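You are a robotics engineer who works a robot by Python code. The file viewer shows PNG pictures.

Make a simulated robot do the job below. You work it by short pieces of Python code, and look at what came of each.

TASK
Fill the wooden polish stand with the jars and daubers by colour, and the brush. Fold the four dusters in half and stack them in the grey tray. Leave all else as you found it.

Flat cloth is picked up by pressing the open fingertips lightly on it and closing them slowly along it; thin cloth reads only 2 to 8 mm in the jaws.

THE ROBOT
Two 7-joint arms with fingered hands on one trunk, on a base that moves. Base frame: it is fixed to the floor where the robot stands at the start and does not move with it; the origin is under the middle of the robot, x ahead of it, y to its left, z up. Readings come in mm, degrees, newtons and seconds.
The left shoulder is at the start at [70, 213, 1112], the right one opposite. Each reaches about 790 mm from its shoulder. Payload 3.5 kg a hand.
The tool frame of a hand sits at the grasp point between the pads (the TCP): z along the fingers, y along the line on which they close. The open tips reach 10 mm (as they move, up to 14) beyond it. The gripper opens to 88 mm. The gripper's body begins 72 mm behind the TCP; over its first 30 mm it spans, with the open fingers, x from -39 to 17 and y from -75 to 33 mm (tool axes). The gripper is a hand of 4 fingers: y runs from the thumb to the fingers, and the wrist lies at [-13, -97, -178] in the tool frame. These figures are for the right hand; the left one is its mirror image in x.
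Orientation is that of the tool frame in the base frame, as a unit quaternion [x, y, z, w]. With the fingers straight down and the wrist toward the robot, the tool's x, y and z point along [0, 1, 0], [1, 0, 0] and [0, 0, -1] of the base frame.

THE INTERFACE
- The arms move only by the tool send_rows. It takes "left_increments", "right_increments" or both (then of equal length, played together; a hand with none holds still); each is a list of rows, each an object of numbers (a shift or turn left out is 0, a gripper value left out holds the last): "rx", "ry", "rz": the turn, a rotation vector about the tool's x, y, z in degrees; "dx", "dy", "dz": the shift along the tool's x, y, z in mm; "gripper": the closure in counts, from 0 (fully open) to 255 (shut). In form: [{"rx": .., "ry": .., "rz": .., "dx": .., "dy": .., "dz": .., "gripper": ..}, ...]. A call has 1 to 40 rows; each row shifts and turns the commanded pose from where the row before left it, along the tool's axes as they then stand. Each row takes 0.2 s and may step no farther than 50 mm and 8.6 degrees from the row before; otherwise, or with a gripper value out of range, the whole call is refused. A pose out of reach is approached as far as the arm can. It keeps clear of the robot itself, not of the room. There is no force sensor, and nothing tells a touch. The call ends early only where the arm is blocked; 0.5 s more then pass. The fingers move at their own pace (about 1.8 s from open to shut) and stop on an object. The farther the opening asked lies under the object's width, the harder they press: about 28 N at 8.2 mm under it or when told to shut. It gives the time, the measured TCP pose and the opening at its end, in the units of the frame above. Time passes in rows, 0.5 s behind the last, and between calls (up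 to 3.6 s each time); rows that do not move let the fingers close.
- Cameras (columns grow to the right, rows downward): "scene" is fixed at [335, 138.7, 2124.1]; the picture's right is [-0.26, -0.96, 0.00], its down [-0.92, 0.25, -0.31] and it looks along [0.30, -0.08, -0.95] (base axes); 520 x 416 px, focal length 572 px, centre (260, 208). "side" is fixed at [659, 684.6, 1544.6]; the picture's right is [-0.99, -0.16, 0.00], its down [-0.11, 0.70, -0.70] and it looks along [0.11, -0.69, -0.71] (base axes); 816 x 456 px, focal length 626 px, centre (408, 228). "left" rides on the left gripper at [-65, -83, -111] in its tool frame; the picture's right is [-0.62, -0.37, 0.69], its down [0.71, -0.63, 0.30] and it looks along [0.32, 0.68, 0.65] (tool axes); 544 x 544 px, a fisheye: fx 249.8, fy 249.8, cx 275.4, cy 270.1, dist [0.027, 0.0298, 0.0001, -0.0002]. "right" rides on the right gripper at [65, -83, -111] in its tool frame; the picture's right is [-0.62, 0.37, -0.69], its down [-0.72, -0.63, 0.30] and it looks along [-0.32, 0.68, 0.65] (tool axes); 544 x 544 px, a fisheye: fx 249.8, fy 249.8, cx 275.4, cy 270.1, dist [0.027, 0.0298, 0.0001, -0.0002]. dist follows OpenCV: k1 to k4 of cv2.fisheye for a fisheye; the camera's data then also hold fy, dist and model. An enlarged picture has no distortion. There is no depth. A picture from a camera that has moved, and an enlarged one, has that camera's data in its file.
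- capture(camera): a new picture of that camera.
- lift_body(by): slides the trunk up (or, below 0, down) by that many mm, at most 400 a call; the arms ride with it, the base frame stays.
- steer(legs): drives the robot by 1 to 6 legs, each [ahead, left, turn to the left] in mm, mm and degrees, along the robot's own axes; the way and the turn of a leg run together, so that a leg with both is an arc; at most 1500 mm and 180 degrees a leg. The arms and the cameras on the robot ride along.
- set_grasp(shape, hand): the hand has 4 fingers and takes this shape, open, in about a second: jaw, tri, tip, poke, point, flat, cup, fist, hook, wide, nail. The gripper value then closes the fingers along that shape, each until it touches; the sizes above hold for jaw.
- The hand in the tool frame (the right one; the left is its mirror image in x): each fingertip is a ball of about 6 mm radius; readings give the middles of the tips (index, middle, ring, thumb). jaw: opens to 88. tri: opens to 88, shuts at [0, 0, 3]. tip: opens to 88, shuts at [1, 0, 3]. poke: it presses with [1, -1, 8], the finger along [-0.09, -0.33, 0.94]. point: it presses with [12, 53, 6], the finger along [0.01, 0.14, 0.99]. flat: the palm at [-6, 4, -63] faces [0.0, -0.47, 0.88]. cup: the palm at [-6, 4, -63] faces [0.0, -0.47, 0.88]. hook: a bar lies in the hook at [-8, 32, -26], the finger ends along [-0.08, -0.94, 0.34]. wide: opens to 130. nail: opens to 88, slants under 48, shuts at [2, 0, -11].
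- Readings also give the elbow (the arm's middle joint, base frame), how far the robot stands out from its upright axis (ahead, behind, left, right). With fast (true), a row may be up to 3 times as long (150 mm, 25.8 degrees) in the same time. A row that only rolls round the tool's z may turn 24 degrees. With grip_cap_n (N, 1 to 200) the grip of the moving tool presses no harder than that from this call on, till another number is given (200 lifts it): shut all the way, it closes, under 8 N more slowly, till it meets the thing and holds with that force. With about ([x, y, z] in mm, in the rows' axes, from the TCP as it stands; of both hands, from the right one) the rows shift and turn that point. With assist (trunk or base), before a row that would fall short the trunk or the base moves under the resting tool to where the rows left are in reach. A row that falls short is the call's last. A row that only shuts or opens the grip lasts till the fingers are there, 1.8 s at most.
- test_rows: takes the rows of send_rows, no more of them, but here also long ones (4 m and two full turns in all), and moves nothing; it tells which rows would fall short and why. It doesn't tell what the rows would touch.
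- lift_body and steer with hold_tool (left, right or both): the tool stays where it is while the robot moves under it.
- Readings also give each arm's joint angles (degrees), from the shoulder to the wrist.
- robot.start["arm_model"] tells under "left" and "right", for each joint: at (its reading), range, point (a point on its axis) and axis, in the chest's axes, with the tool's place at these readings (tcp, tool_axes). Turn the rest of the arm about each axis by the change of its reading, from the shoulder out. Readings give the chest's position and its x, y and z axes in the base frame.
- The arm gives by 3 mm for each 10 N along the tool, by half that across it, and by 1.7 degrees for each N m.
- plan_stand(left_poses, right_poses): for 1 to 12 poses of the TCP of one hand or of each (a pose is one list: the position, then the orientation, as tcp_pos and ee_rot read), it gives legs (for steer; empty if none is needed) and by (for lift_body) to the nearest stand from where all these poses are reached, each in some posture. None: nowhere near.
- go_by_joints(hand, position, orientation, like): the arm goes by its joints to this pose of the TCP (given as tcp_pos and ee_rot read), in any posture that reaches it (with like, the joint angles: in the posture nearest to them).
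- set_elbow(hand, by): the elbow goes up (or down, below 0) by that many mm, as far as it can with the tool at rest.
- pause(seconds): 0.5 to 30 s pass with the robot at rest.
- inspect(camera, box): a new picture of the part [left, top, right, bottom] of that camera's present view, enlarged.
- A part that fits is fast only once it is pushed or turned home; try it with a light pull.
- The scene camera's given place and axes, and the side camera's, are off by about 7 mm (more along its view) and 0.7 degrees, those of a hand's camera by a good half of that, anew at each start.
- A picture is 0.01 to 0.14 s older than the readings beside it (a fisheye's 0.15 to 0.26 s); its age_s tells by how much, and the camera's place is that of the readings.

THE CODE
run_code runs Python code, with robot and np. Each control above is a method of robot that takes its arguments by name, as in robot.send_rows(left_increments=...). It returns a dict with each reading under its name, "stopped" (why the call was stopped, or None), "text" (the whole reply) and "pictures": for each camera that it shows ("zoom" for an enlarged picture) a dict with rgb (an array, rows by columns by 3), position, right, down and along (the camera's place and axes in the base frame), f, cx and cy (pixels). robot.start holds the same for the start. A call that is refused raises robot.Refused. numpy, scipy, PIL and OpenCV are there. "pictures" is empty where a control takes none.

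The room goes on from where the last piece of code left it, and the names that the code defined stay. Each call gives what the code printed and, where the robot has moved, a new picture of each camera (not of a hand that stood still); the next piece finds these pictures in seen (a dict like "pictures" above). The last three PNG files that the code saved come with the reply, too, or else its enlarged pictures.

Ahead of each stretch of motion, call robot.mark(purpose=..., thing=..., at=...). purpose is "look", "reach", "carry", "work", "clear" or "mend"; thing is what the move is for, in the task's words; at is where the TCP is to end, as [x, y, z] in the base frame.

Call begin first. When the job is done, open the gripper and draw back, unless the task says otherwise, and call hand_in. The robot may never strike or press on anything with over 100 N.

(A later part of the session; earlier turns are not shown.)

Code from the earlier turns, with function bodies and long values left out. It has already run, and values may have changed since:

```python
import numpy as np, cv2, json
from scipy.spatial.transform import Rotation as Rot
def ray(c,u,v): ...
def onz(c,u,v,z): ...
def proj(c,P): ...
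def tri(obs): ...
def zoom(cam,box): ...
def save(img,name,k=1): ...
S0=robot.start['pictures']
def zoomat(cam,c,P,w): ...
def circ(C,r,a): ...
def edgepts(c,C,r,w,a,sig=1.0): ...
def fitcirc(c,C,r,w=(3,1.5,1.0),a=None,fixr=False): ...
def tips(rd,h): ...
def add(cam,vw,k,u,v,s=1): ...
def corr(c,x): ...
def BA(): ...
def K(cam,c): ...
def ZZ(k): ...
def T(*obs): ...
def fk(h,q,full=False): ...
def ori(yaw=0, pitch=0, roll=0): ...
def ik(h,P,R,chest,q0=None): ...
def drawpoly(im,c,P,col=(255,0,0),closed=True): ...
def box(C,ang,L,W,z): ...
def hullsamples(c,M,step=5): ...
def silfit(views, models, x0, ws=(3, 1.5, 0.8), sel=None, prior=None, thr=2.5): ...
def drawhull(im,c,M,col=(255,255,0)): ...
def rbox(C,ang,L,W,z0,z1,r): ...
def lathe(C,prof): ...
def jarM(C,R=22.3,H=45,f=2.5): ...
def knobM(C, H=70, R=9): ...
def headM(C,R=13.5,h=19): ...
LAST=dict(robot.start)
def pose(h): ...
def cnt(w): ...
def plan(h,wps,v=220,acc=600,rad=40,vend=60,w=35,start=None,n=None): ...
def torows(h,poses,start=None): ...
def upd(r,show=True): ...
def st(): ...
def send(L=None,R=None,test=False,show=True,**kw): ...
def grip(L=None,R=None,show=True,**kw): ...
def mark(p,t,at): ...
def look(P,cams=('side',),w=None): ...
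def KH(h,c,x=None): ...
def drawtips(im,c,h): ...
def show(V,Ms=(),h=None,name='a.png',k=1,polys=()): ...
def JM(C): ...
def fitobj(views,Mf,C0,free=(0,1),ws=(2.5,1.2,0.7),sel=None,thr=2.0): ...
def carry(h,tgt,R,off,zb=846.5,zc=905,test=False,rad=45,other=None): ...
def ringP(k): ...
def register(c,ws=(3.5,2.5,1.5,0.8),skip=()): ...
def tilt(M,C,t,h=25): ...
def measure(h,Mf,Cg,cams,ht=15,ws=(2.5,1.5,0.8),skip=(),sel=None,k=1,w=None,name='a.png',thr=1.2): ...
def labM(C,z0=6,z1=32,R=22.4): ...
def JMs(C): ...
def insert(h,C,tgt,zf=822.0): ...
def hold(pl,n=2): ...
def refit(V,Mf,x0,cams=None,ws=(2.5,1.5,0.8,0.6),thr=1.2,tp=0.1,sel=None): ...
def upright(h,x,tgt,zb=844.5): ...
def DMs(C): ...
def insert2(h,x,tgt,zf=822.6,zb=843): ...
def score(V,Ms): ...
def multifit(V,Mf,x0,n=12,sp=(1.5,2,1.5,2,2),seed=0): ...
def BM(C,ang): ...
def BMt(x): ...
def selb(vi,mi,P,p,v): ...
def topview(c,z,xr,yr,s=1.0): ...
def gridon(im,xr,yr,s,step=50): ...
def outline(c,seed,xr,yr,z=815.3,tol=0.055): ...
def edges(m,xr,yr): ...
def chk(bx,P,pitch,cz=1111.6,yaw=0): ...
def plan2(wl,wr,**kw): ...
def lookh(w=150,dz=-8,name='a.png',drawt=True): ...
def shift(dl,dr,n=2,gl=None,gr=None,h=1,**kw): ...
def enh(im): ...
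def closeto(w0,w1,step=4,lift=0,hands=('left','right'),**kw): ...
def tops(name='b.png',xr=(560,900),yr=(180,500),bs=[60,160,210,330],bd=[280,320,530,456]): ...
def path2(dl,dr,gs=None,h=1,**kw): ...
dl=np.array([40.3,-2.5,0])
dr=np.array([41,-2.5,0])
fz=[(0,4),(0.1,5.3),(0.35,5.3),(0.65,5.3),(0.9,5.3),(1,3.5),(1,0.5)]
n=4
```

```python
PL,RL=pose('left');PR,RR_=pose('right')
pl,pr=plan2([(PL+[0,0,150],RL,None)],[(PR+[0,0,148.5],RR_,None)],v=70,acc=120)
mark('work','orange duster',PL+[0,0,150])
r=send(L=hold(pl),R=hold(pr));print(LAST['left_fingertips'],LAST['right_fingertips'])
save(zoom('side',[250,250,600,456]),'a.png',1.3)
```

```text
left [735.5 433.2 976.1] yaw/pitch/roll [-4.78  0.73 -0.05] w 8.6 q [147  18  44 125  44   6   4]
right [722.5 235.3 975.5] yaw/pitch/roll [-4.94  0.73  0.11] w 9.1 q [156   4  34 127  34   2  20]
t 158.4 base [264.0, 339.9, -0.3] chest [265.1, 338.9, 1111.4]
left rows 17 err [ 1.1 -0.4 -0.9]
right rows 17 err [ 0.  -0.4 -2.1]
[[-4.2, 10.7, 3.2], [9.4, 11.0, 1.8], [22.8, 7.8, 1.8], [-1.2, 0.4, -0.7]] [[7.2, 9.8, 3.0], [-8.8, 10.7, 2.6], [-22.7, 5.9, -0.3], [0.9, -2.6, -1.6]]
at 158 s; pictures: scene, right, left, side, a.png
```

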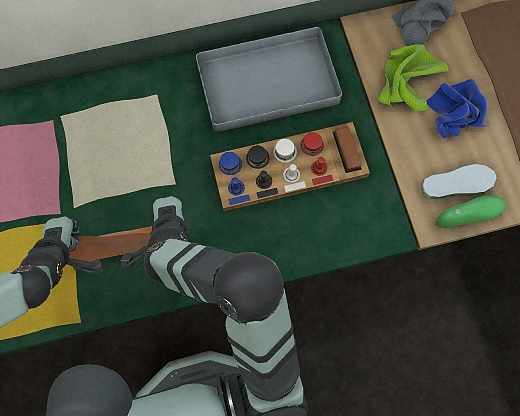

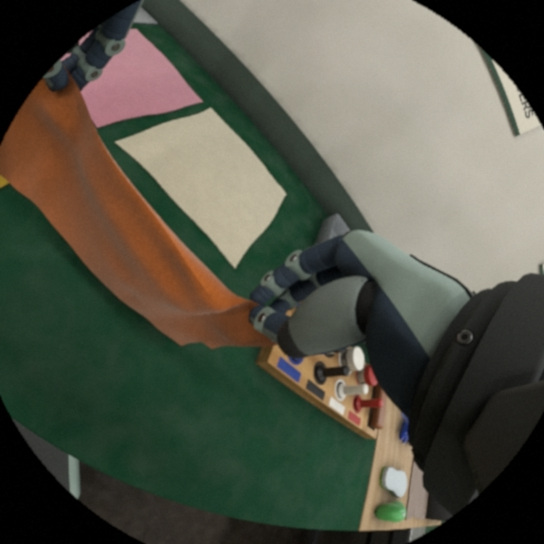

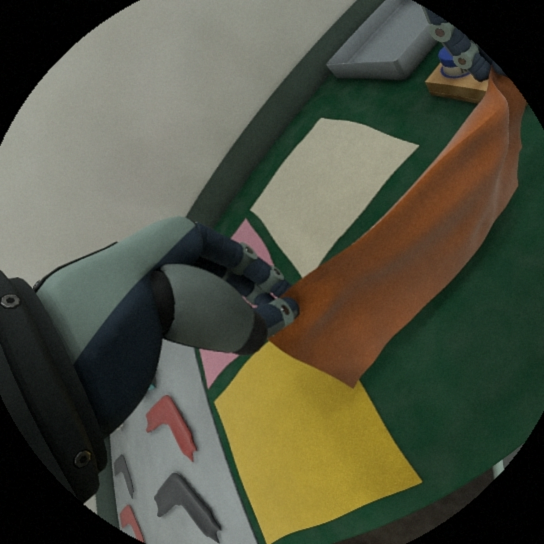

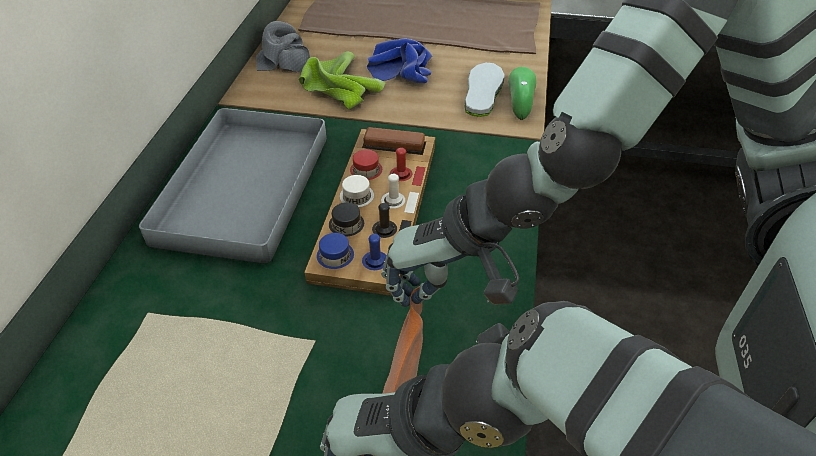

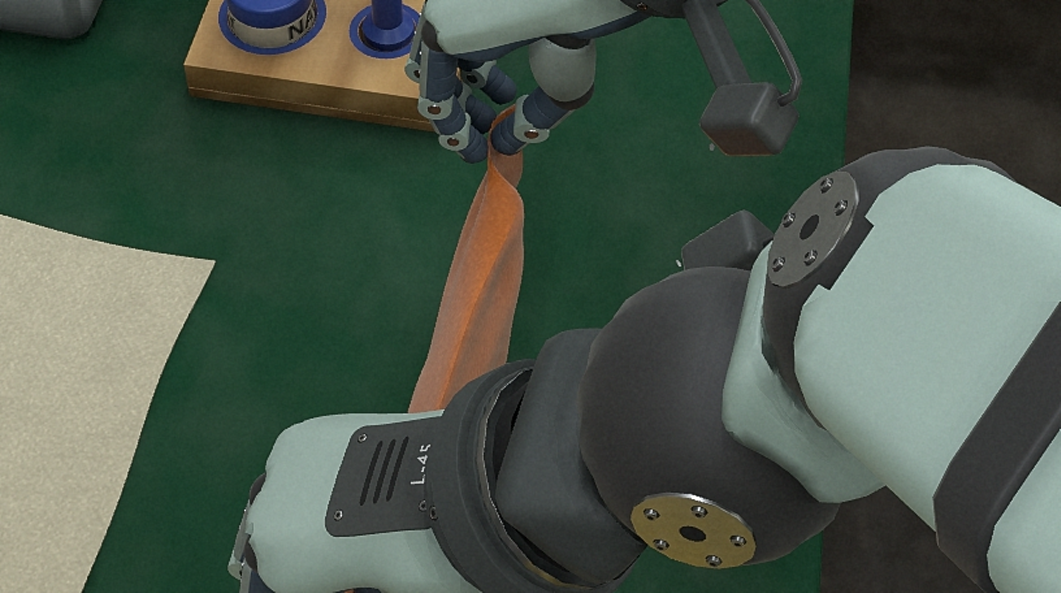

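```python
cl=KH('left',robot.capture(camera='left')['pictures']['left']);cr=KH('right',robot.capture(camera='right')['pictures']['right'])
sc=K('scene',zoom('scene',[50,200,190,290]))
def frontview(c,x0,slope,y0,yr,zr,s=2):
    ys=np.arange(yr[1],yr[0],-1/s);zs=np.arange(zr[1],zr[0],-1/s);Zz,Y=np.meshgrid(zs,ys,indexing='ij')
    P=np.c_[x0+slope*(Y.ravel()-y0),Y.ravel(),Zz.ravel()];p=proj(c,P)
    im=cv2.remap(c['rgb'],(p[:,0]-.5).reshape(Y.shape).astype(np.float32),(p[:,1]-.5).reshape(Y.shape).astype(np.float32),cv2.INTER_LINEAR)
    return gridon(im,zr,yr,s,20 if s>2.5 else 50)
save(np.hstack([frontview(c,724,0.065,335,(170,500),(820,1000),1.8) for c in [cl,cr,sc]]),'a.png')
save(sc,'b.png',2)
```

```text
at 158 s; pictures: a.png, b.png
```

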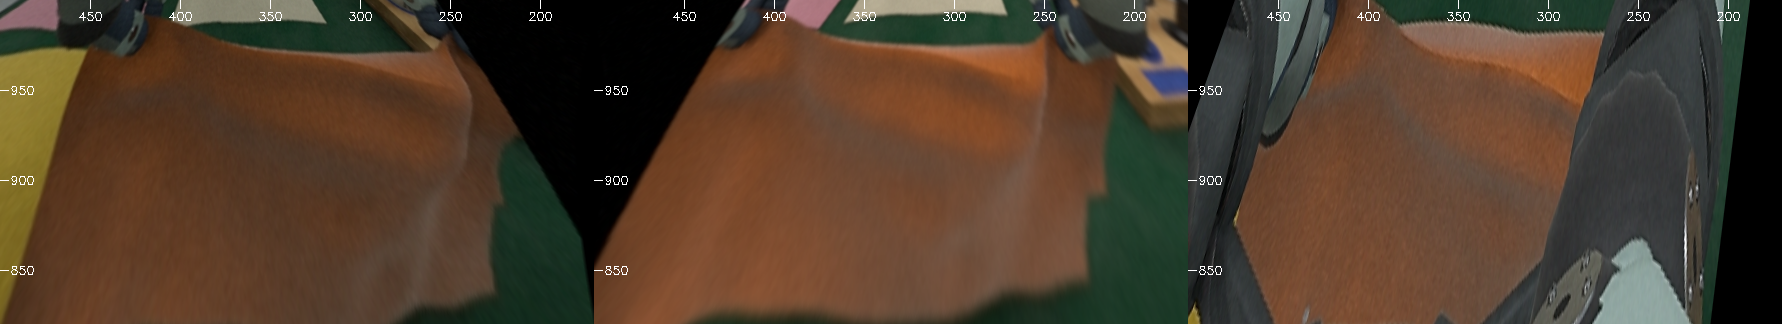

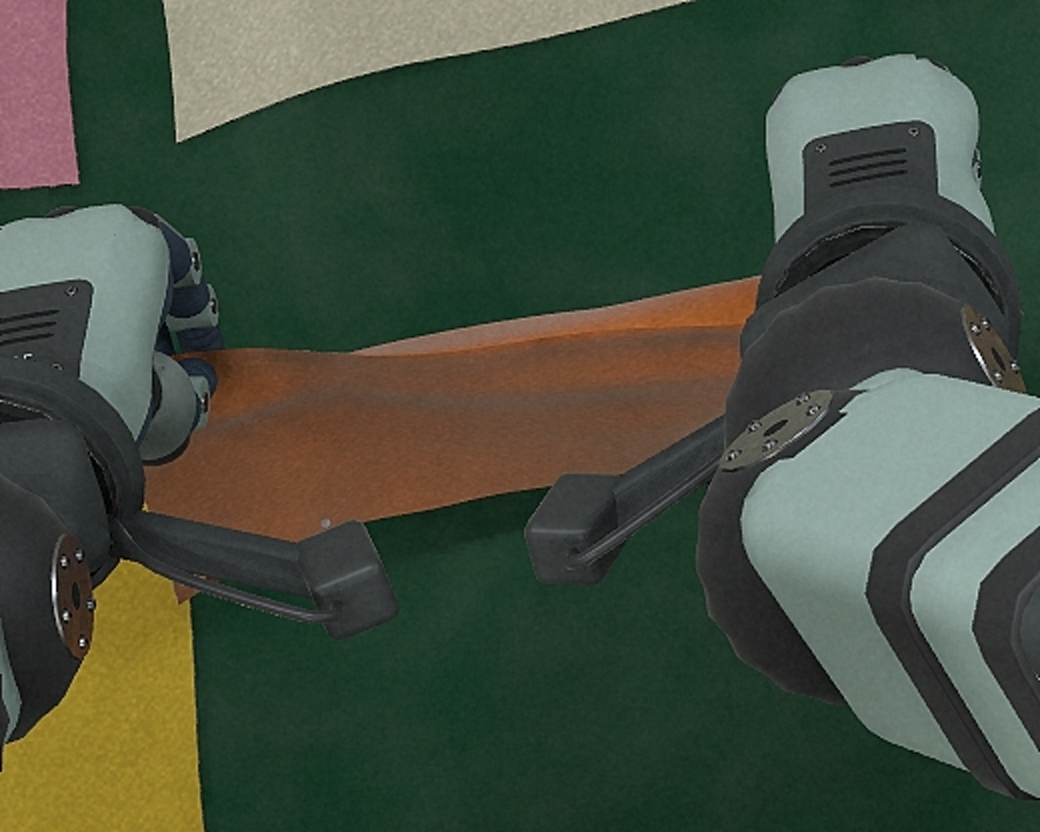

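```python
print('corner',tri([(cl,353,388),(sc,89,301.5)]))
TA=-1.3;TY=-81.0
def pair(xc,yc,z,pitch,half,ang=TA,dzl=-1.0):
    u=np.array([-np.sin(np.radians(ang)),np.cos(np.radians(ang)),0])*half;C=np.array([xc,yc,z])
    return (C+u+[0,0,dzl],ori(ang,pitch),None),(C-u-[0,0,dzl],ori(ang,pitch),None)
PL,RL=pose('left');PR,RR_=pose('right');HALF=np.linalg.norm((PL-PR)[:2])/2+0.8;print(HALF)
bx,by,bh=LAST['robot x, y, heading']
a,b=pair(bx+775,by-4,1003,27,HALF)
pl,pr=plan2([a],[b],v=130,acc=200)
txt=robot.test_rows(left_increments=torows('left',pl),right_increments=torows('right',pr))['text'];print(txt)
assert txt.startswith('every row')
mark('carry','orange duster',[1145,TY+HALF,1003])
r=send(L=pl,R=pr)
def steer_to(x,y,**kw):
    bx,by,bh=LAST['robot x, y, heading'];d=Rot.from_euler('z',-bh,degrees=True).apply([x-bx,y-by,0])
    return upd(robot.steer(legs=[[float(d[0]),float(d[1]),0]],**kw))
assert min(LAST['left_grip_width'],LAST['right_grip_width'])>3
r=steer_to(366,TY+4)
```

```text
corner (array([707.56, 474.49, 858.65]), [0.3, 0.3])
99.96326184631079
every row is in reach
left fingertips at the last pose, as now bent (base frame): [[1052.0, 431.0, 1005.0], [1052.0, 444.0, 1006.0], [1049.0, 458.0, 1006.0], [1041.0, 434.0, 1004.0]]
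right fingertips at the last pose, as now bent (base frame): [[1047.0, 242.0, 1006.0], [1048.0, 226.0, 1007.0], [1042.0, 212.0, 1007.0], [1035.0, 236.0, 1004.0]]
left [1041.9  435.5 1002.8] yaw/pitch/roll [-1.4  26.91 -0.08] w 8.3 q [115   2  34  54  24   7 -21]
right [1037.2  235.5 1004.2] yaw/pitch/roll [-1.27 26.92 -0.61] w 9.1 q [119  -6  18  56  20   3  -5]
t 162.4 base [264.0, 339.9, -0.3] chest [267.2, 338.6, 1112.3]
left rows 17 err [ 0.63 -0.34  0.8 ]
right rows 17 err [ 0.47 -0.46  0.2 ]
left [1141.4   11.8 1002.3] yaw/pitch/roll [-1.64 26.99  0.23] w 8.3 q [115   2  34  54  24   7 -21]
right [1137.1 -188.2 1003.8] yaw/pitch/roll [-1.69 26.99 -0.26] w 9.1 q [119  -6  18  56  20   4  -5]
t 165.5 base [360.8, -83.2, -0.3] chest [366.7, -82.5, 1112.2]
at 166 s; pictures: scene, right, left, side
```

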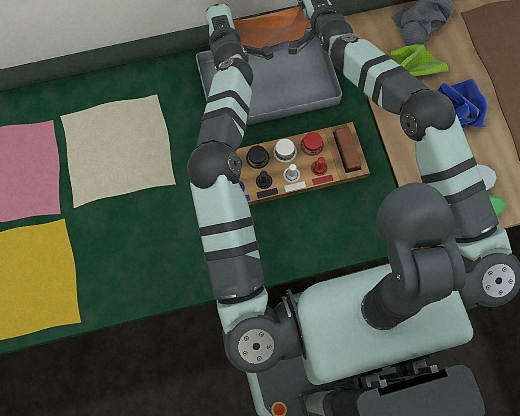

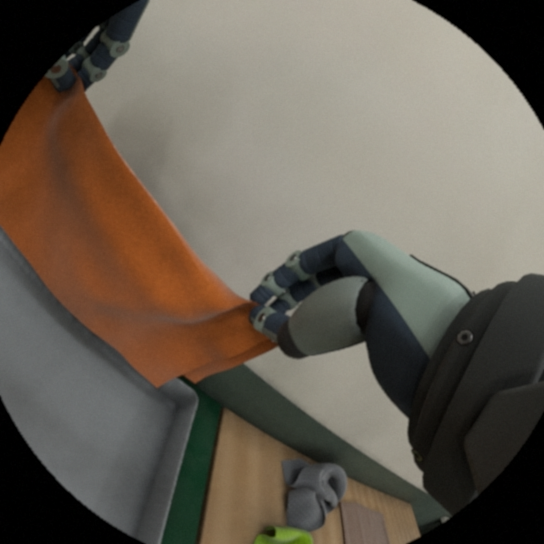

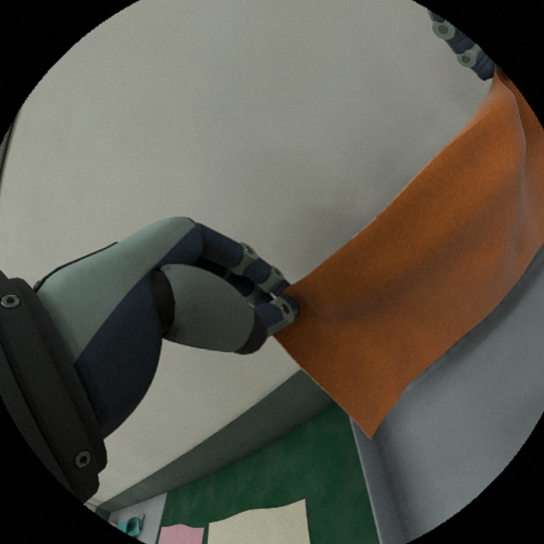

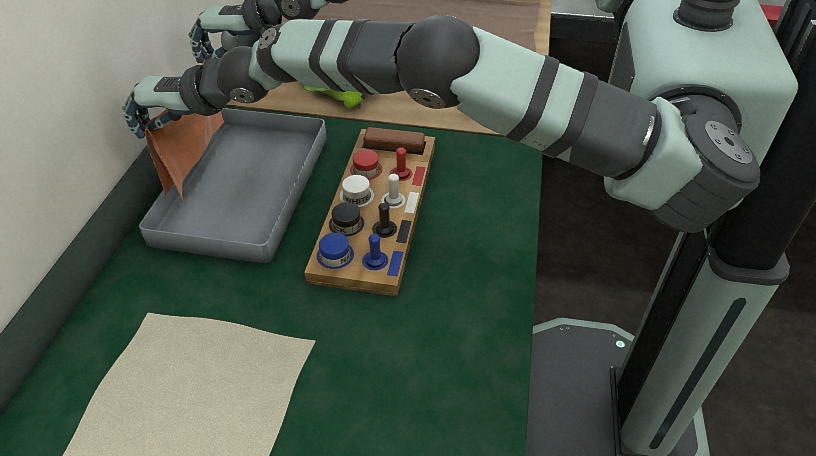

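```python
def capH(h): return KH(h,robot.capture(camera=h)['pictures'][h])
cl,cr=capH('left'),capH('right');sd=K('side',zoom('side',[90,70,350,270]));save(sd,'a.png',1.5)
fs=K('side',S0['side'])
print('near-left',tri([(cl,370,439),(fs,182,198)]))
print('far-left at y=35',[ (lambda o,d:o+d*(y-o[1])/d[1])(*ray(fs,165,195)) for y in (30,38,46)])
print('near-right at y=-205',[ (lambda o,d:o+d*(y-o[1])/d[1])(*ray(cr,157,388)) for y in (-195,-205,-215)])
save(np.hstack([cl['rgb'],cr['rgb']]),'b.png',1.5)
```

```text
near-left (array([1108.07,   44.16,  896.8 ]), [3.4, 3.4])
far-left at y=35 [array([1148.67,   30.  ,  886.26]), array([1142.7,   38. ,  894.3]), array([1136.72,   46.  ,  902.33])]
near-right at y=-205 [array([1132.12, -195.  ,  883.68]), array([1148.56, -205.  ,  859.07]), array([1165.01, -215.  ,  834.47])]
at 166 s; pictures: a.png, b.png
```

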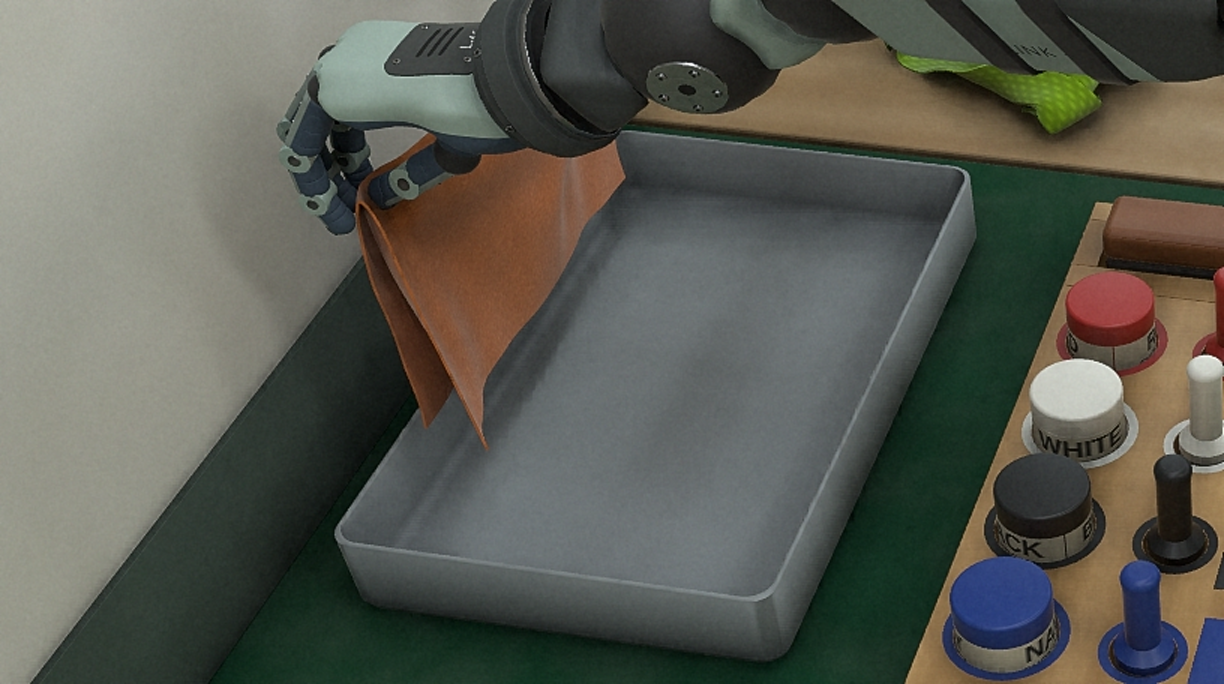

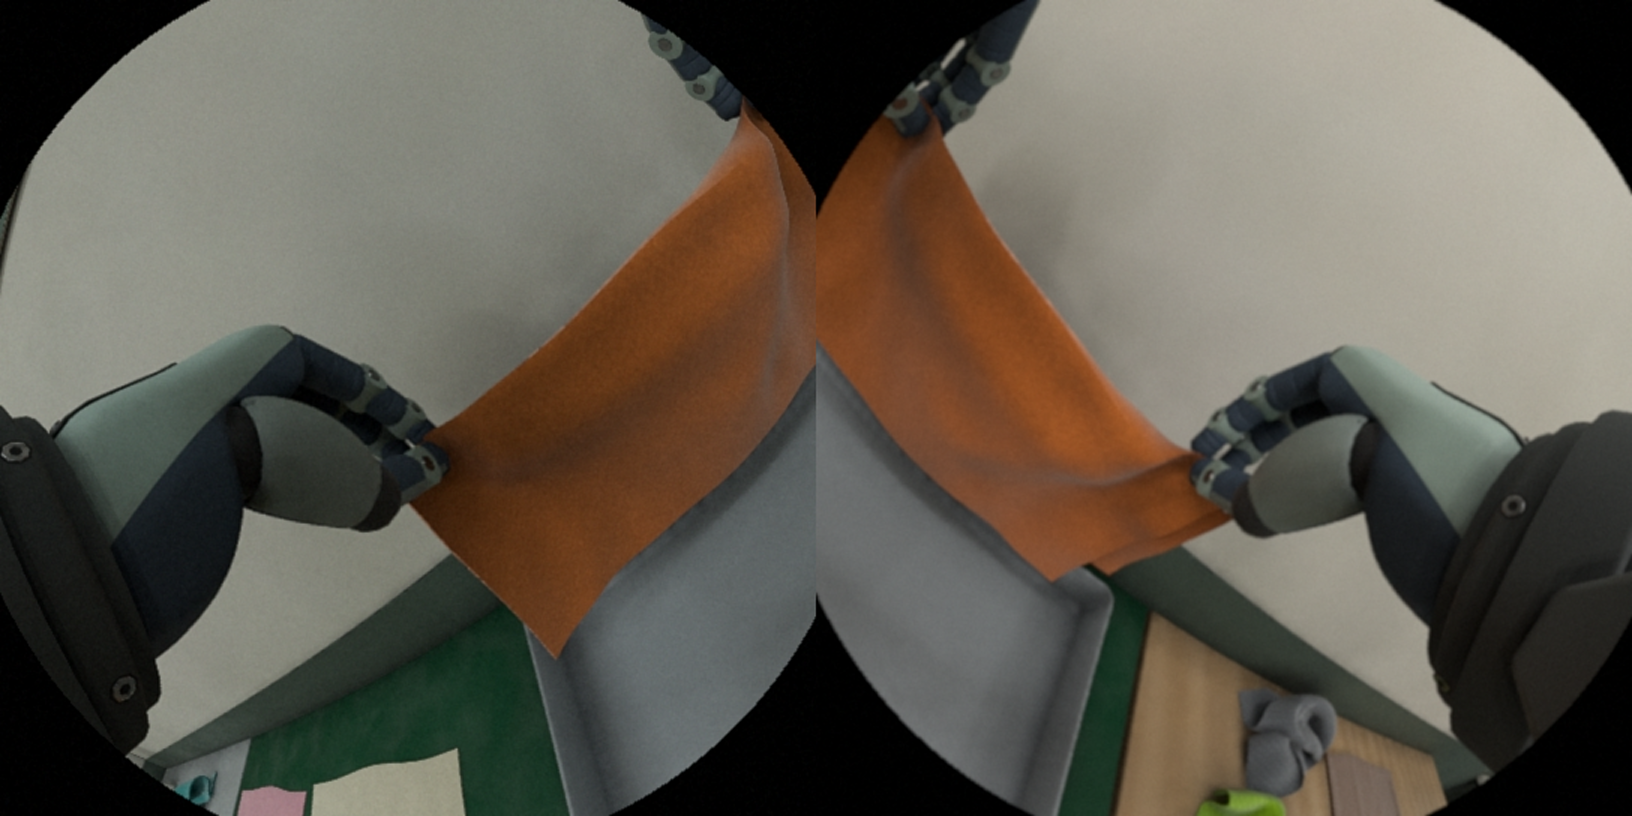

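```python
print('far-right',[onz(cr,197,383,z) for z in (880,895,905)])
def laypath(x0,yc,z0,xe,ze,p0=27,p1=10,n=14,f0=0,f1=1):
    L=[];R=[]
    for f in np.linspace(f0,f1,n+1)[1:]:
        ph=f*np.pi/2
        a,b=pair(x0-(x0-xe)*np.sin(ph),yc,ze+(z0-ze)*np.cos(ph),p0+(p1-p0)*f,HALF);L.append(a);R.append(b)
    return L,R
a,b=pair(1142,-83,940,27,HALF)
pl,pr=plan2([a],[b],v=90,acc=200)
L,R=laypath(1142,-83,940,1032,839,f1=0.6,n=10)
Lall,Rall=laypath(1142,-83,940,1032,839)
txt=robot.test_rows(left_increments=torows('left',pl+Lall),right_increments=torows('right',pr+Rall))['text'];print(txt)
assert txt.startswith('every row')
mark('carry','orange duster',[1034,17,838])
r=send(L=pl+L,R=pr+R)
sd=K('side',zoom('side',[110,90,350,280]));save(sd,'a.png',1.5)
```

```text
far-right [array([1167.53, -234.14,  880.  ]), array([1154.83, -224.99,  895.  ]), array([1146.36, -218.89,  905.  ])]
every row is in reach
left fingertips at the last pose, as now bent (base frame): [[1045.0, 13.0, 837.0], [1045.0, 28.0, 838.0], [1041.0, 41.0, 838.0], [1035.0, 16.0, 839.0]]
right fingertips at the last pose, as now bent (base frame): [[1039.0, -176.0, 839.0], [1040.0, -192.0, 839.0], [1034.0, -206.0, 841.0], [1028.0, -182.0, 841.0]]
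left [1054.7   18.6  897.6] yaw/pitch/roll [-1.36 16.84 -0.21] w 8.3 q [116   7  33  79  26  18 -14]
right [1049.9 -181.8  899.5] yaw/pitch/roll [-1.24 16.67  0.1 ] w 9.1 q [120  -4  20  79  21  13   1]
t 169.4 base [360.8, -83.2, -0.3] chest [366.2, -82.0, 1112.2]
left rows 17 err [-0.58  1.66  0.23]
right rows 17 err [-0.84  1.14  0.13]
at 169 s; pictures: scene, right, left, side, a.png
```

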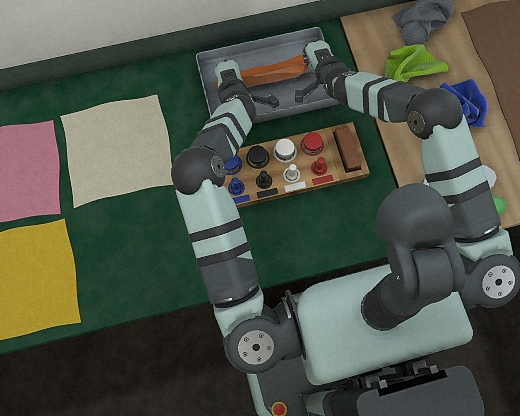

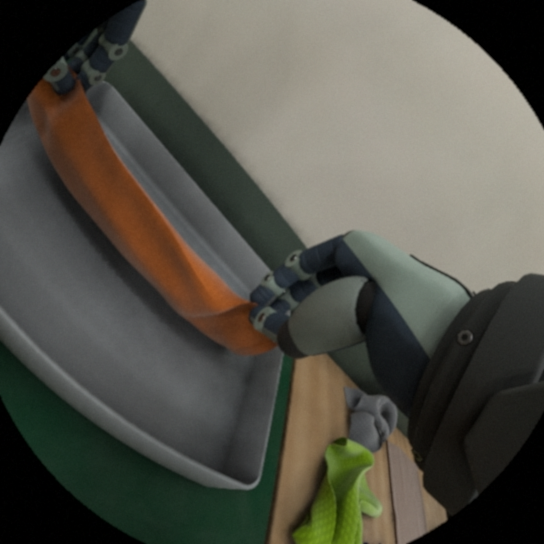

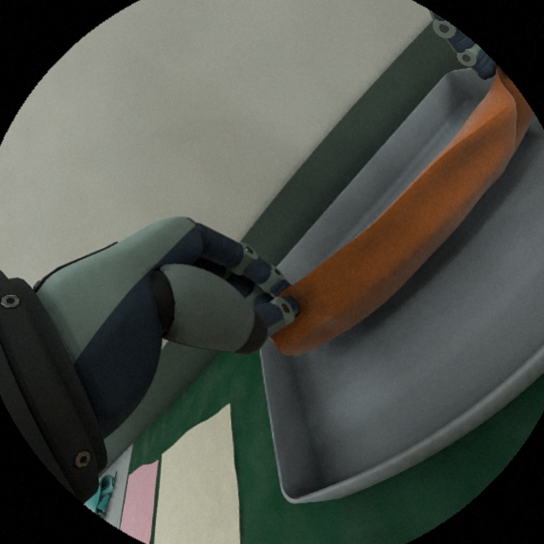

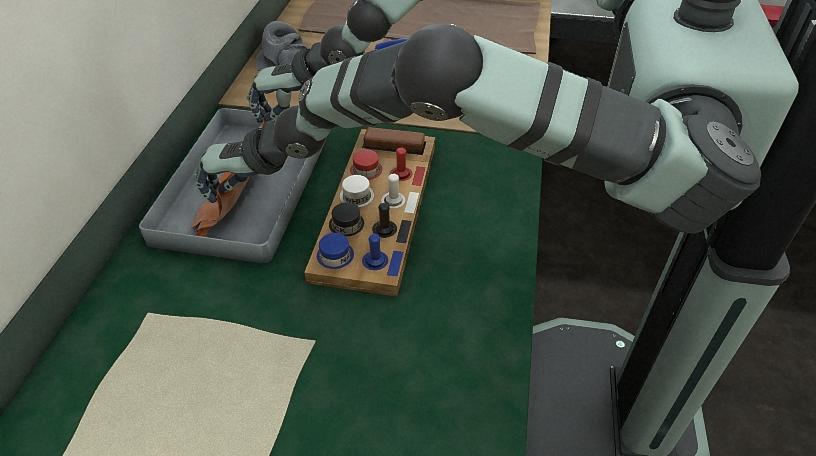

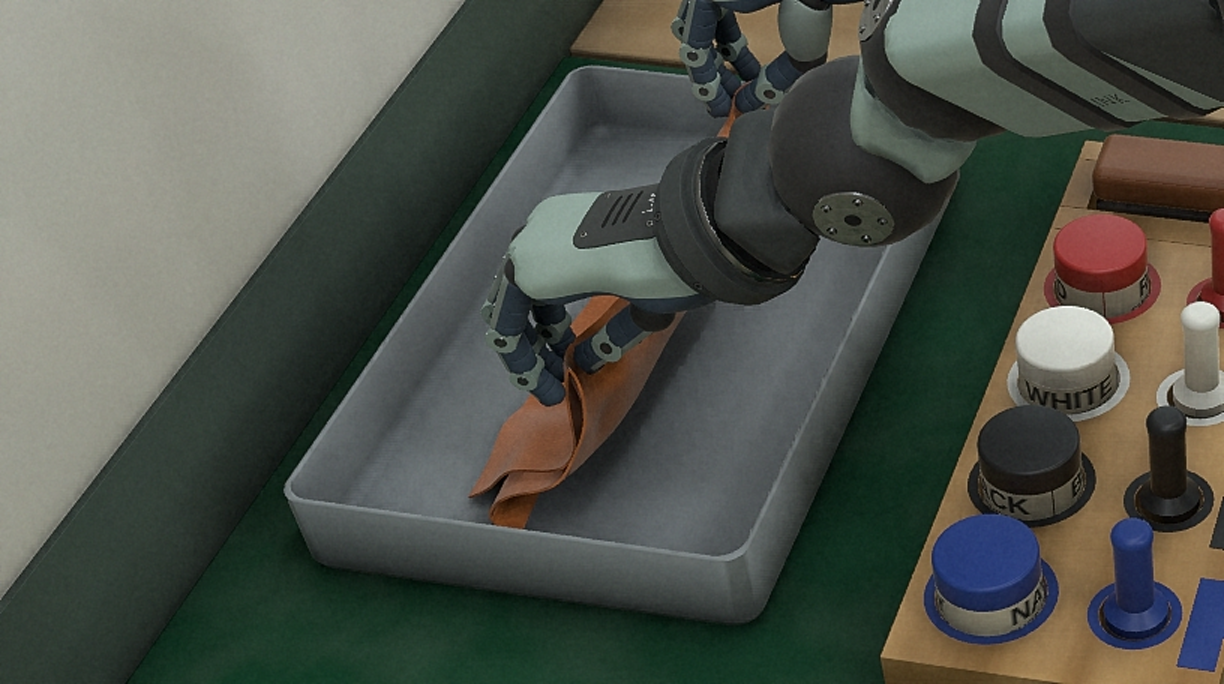

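```python
sc=K('scene',zoom('scene',[215,30,335,126]));save(sc,'a.png',2.2)
sd=K('side',zoom('side',[150,170,286,246]));save(sd,'b.png',1.5)
a=zoom('left',[250,150,544,400]);b=zoom('right',[20,80,300,380]);save(np.hstack([a['rgb'],b['rgb']]),'c.png',1.5)
for p in [(470/1.5,496/1.5),(492/1.5,520/1.5),(527/1.5,524/1.5)]: print(onz(K('side',zoom('side',[110,90,350,280])),*p,821))
```

```text
[1122.05   33.32  821.  ]
[1106.26   46.11  821.  ]
[1089.83   45.99  821.  ]
at 170 s; pictures: a.png, b.png, c.png
```

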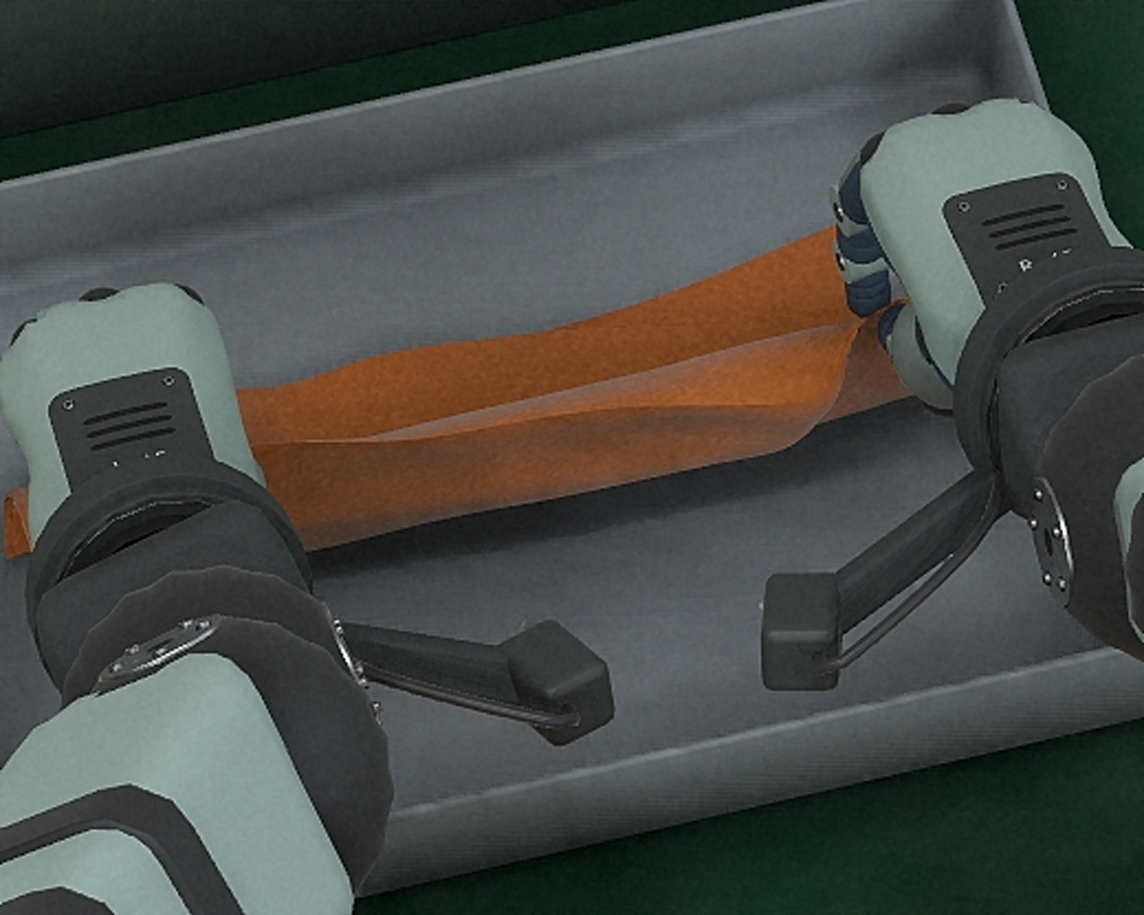

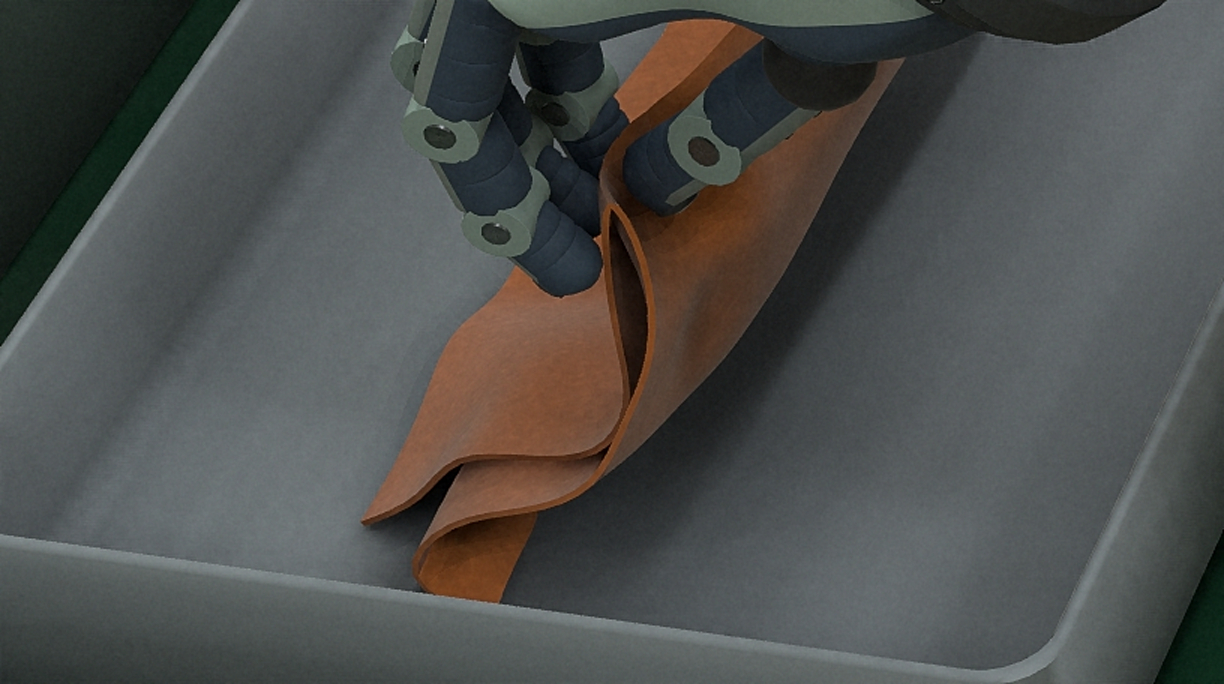

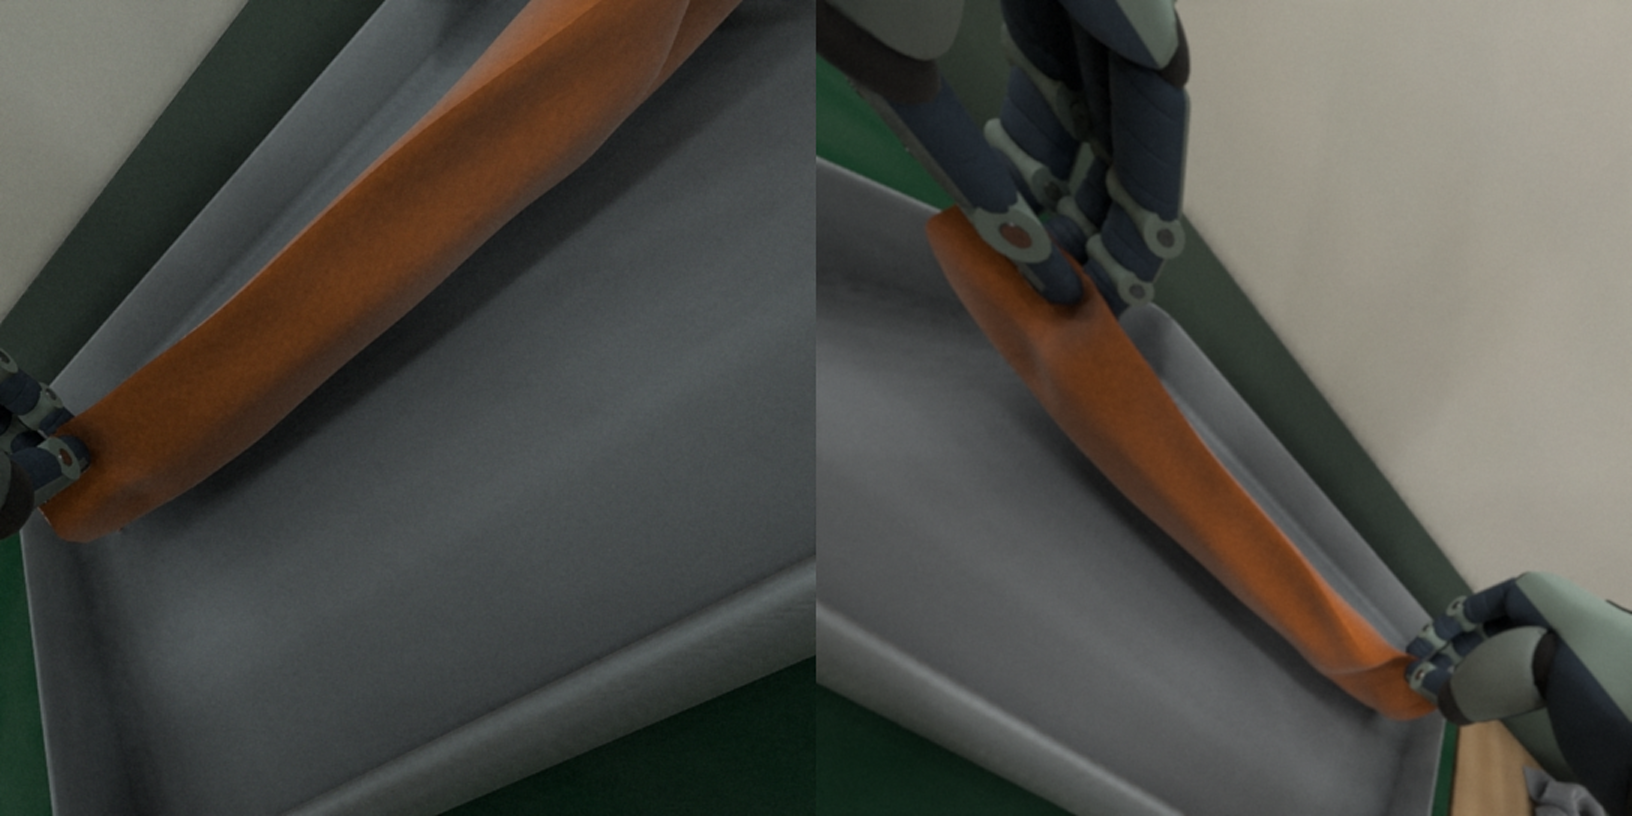

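```python
a1,b1=pair(1062,-83,950,20,HALF);a,b=pair(1144,-83,944,27,HALF)
pl,pr=plan2([a1,a],[b1,b],v=70,acc=120,rad=25)
mark('mend','orange duster',a[0])
r=send(L=hold(pl,4),R=hold(pr,4))
def lookall(sdbox=[110,110,310,260]):
    sd=K('side',zoom('side',sdbox));cl,cr=capH('left'),capH('right');sc=K('scene',zoom('scene',[205,10,345,122]))
    save(sd,'a.png',1.5);save(sc,'b.png',1.8);return sd,sc,cl,cr
sd,sc,cl,cr=lookall()
save(np.hstack([frontview(c,1130,0.023,-83,(-240,80),(800,960),2) for c in [cl,cr]]),'c.png',1.3)
```

```text
left [1146.9   16.3  943. ] yaw/pitch/roll [-1.26 26.91  0.05] w 8.3 q [108   0  30  51  20  10 -20]
right [1142.1 -182.9  945.2] yaw/pitch/roll [-1.26 27.23  0.06] w 9.1 q [111  -7  17  52  18   8  -4]
t 173.5 base [360.8, -83.2, -0.3] chest [366.6, -82.0, 1112.2]
left rows 17 err [ 0.63 -0.64  0.  ]
right rows 17 err [0.37 0.04 0.2 ]
at 174 s; pictures: scene, right, left, side, a.png, b.png, c.png
```

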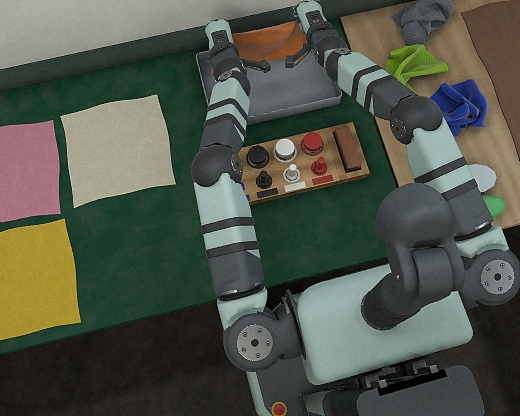

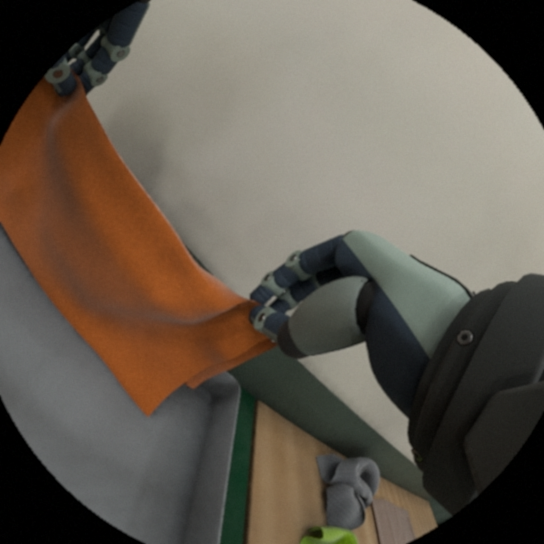

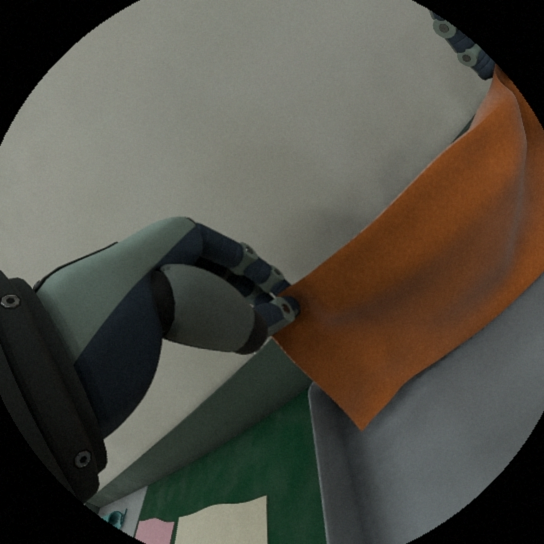

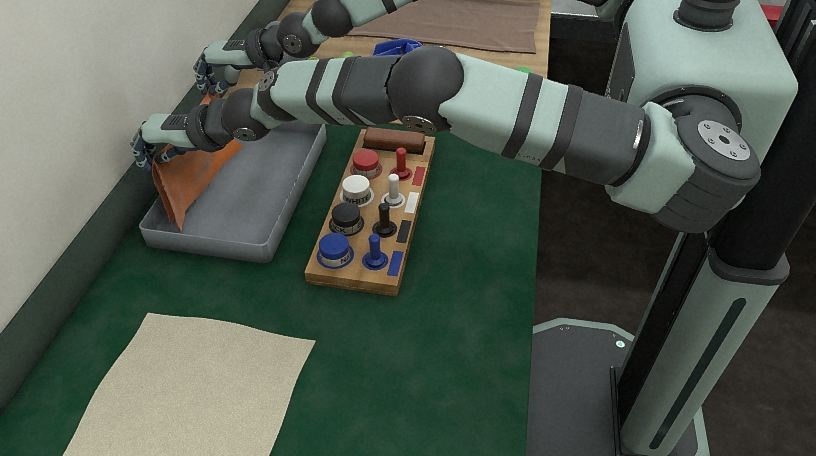

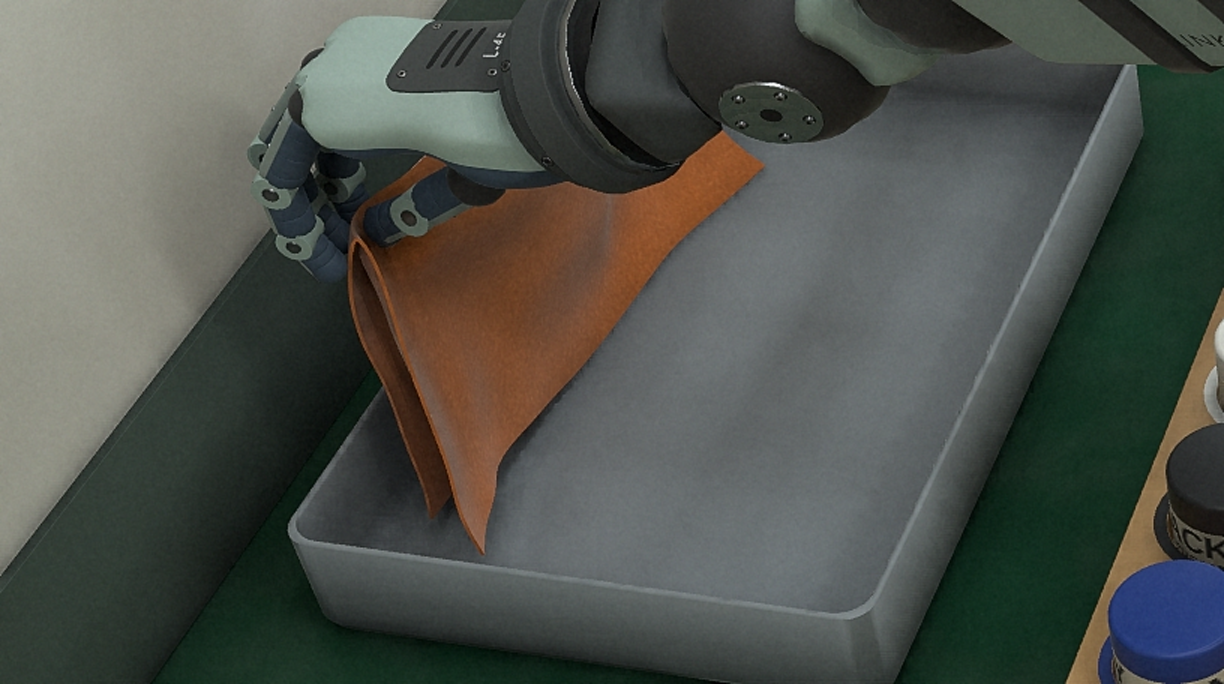

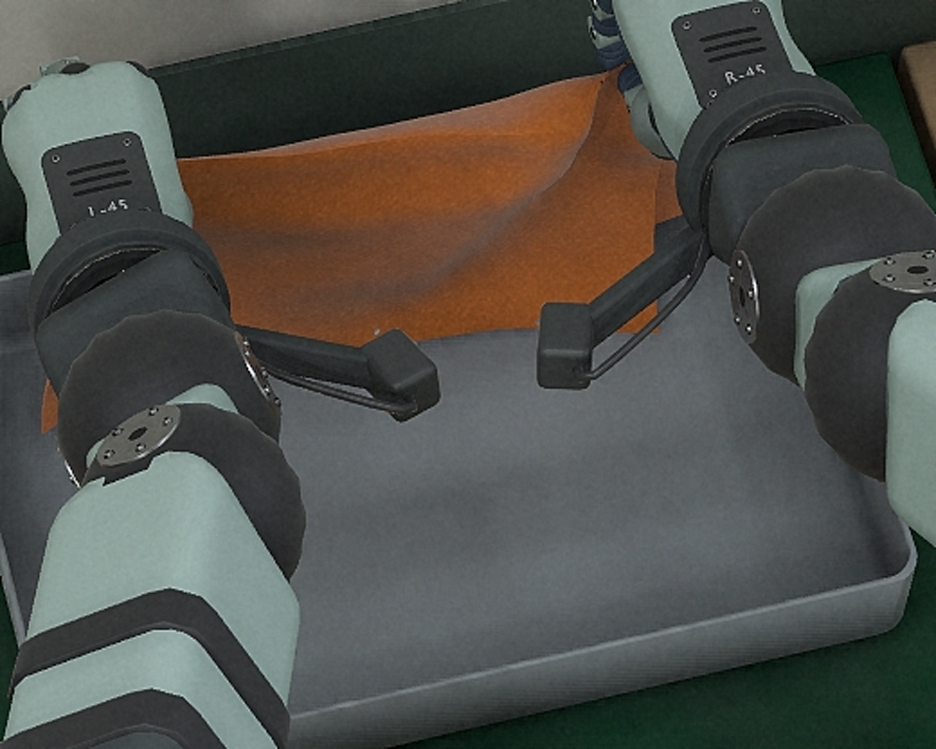

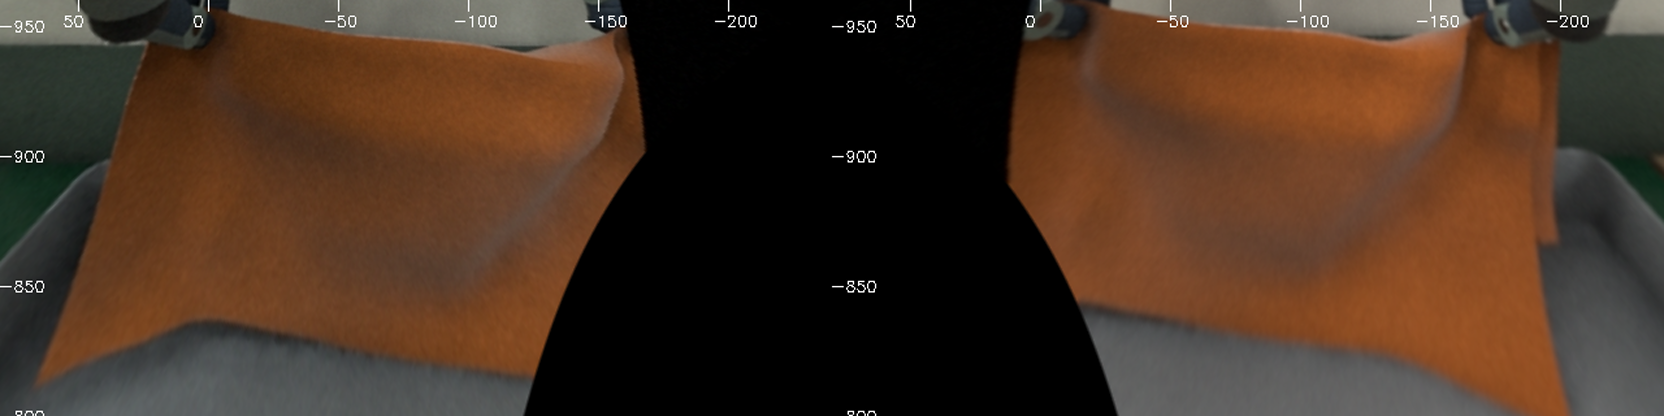

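```python
print('near-right',tri([(cr,149,415),(sd,764/1.5,167/1.5)]),tri([(sc,661/1.8,331/1.8),(sd,764/1.5,167/1.5)]))
print('near-left',tri([(cl,362,431),(sd,483/1.5,554/1.5)]),tri([(sc,42/1.8,433/1.8),(sd,483/1.5,554/1.5)]))
print('far-left',[onz(sd,434/1.5,518/1.5,z) for z in (825,835,845)])
print('far-right',[onz(cr,191,388,z) for z in (825,835,845)])
# lower edge of the near half: scene edge points against the side camera's edge curve
se=np.array([(483,554),(492,510),(498,468),(520,436),(560,393),(590,357),(630,308),(670,253),(720,208),(764,167)])/1.5
se=np.vstack([np.linspace(se[i],se[i+1],20) for i in range(len(se)-1)])
for p in [(300,342),(350,342),(450,337),(500,330),(535,328)]:
    print(min((tri([(sc,p[0]/1.8,p[1]/1.8),(sd,*q)]) for q in se),key=lambda t:t[1][0]))
# tray floor: inner corner seen by both fixed cameras
print('floor',tri([(ZZ('sc3'),393,88),(ZZ('sd2'),396,86)]))
```

```text
near-right (array([1117.82, -197.47,  811.23]), [1.4, 1.4]) (array([1113.1 , -189.99,  817.23]), [0.5, 0.5])
near-left (array([1123.45,   54.56,  832.61]), [1.5, 1.5]) (array([1124.14,   55.61,  834.58]), [0.2, 0.2])
far-left [array([1154.88,   32.91,  825.  ]), array([1147.99,   41.98,  835.  ]), array([1141.11,   51.05,  845.  ])]
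far-right [array([1160.9 , -221.03,  825.  ]), array([1152.87, -215.32,  835.  ]), array([1144.84, -209.61,  845.  ])]
(array([1197.9 ,  -64.59,  735.85]), [0.0, 0.0])
(array([1232.7 ,  -95.16,  670.64]), [0.0, 0.0])
(array([1139.23, -111.53,  807.92]), [0.0, 0.0])
(array([1134.17, -130.47,  812.4 ]), [0.0, 0.0])
(array([1131.16, -143.94,  812.5 ]), [0.1, 0.1])
floor (array([1164.3 , -238.19,  823.33]), [1.4, 1.4])
at 174 s; pictures: none, as the robot has not moved
```

```python
def toolview(c,h,tx,yr,zr,s=4):
    P,R=pose(h);ys=np.arange(yr[1],yr[0],-1/s);zs=np.arange(zr[0],zr[1],1/s);Zz,Y=np.meshgrid(zs,ys,indexing='ij')
    W=P+R.apply(np.c_[np.full(Y.size,tx),Y.ravel(),Zz.ravel()]);p=proj(c,W)
    im=cv2.remap(c['rgb'],(p[:,0]-.5).reshape(Y.shape).astype(np.float32),(p[:,1]-.5).reshape(Y.shape).astype(np.float32),cv2.INTER_LINEAR)
    for y in range(int(yr[0]),int(yr[1]),20):
        u=int((yr[1]-y)*s);cv2.line(im,(u,0),(u,im.shape[0]),(255,255,0),1);cv2.putText(im,str(y),(u+2,12),0,0.45,(255,255,255),1)
    for z in range(int(zr[0]),int(zr[1]),20):
        v=int((z-zr[0])*s);cv2.line(im,(0,v),(im.shape[1],v),(255,255,0),1);cv2.putText(im,str(z),(2,v-2),0,0.45,(255,255,255),1)
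    return im
save(np.hstack([toolview(sd,'left',0,(-100,60),(-120,40)),toolview(cl,'left',0,(-100,60),(-120,40))]),'a.png')
print(LAST['left_fingertips'])
```

```text
[[-5.0, 11.4, 3.9], [10.0, 11.5, 1.8], [23.1, 6.9, 0.8], [-1.3, 1.4, -0.9]]
at 174 s; pictures: a.png
```

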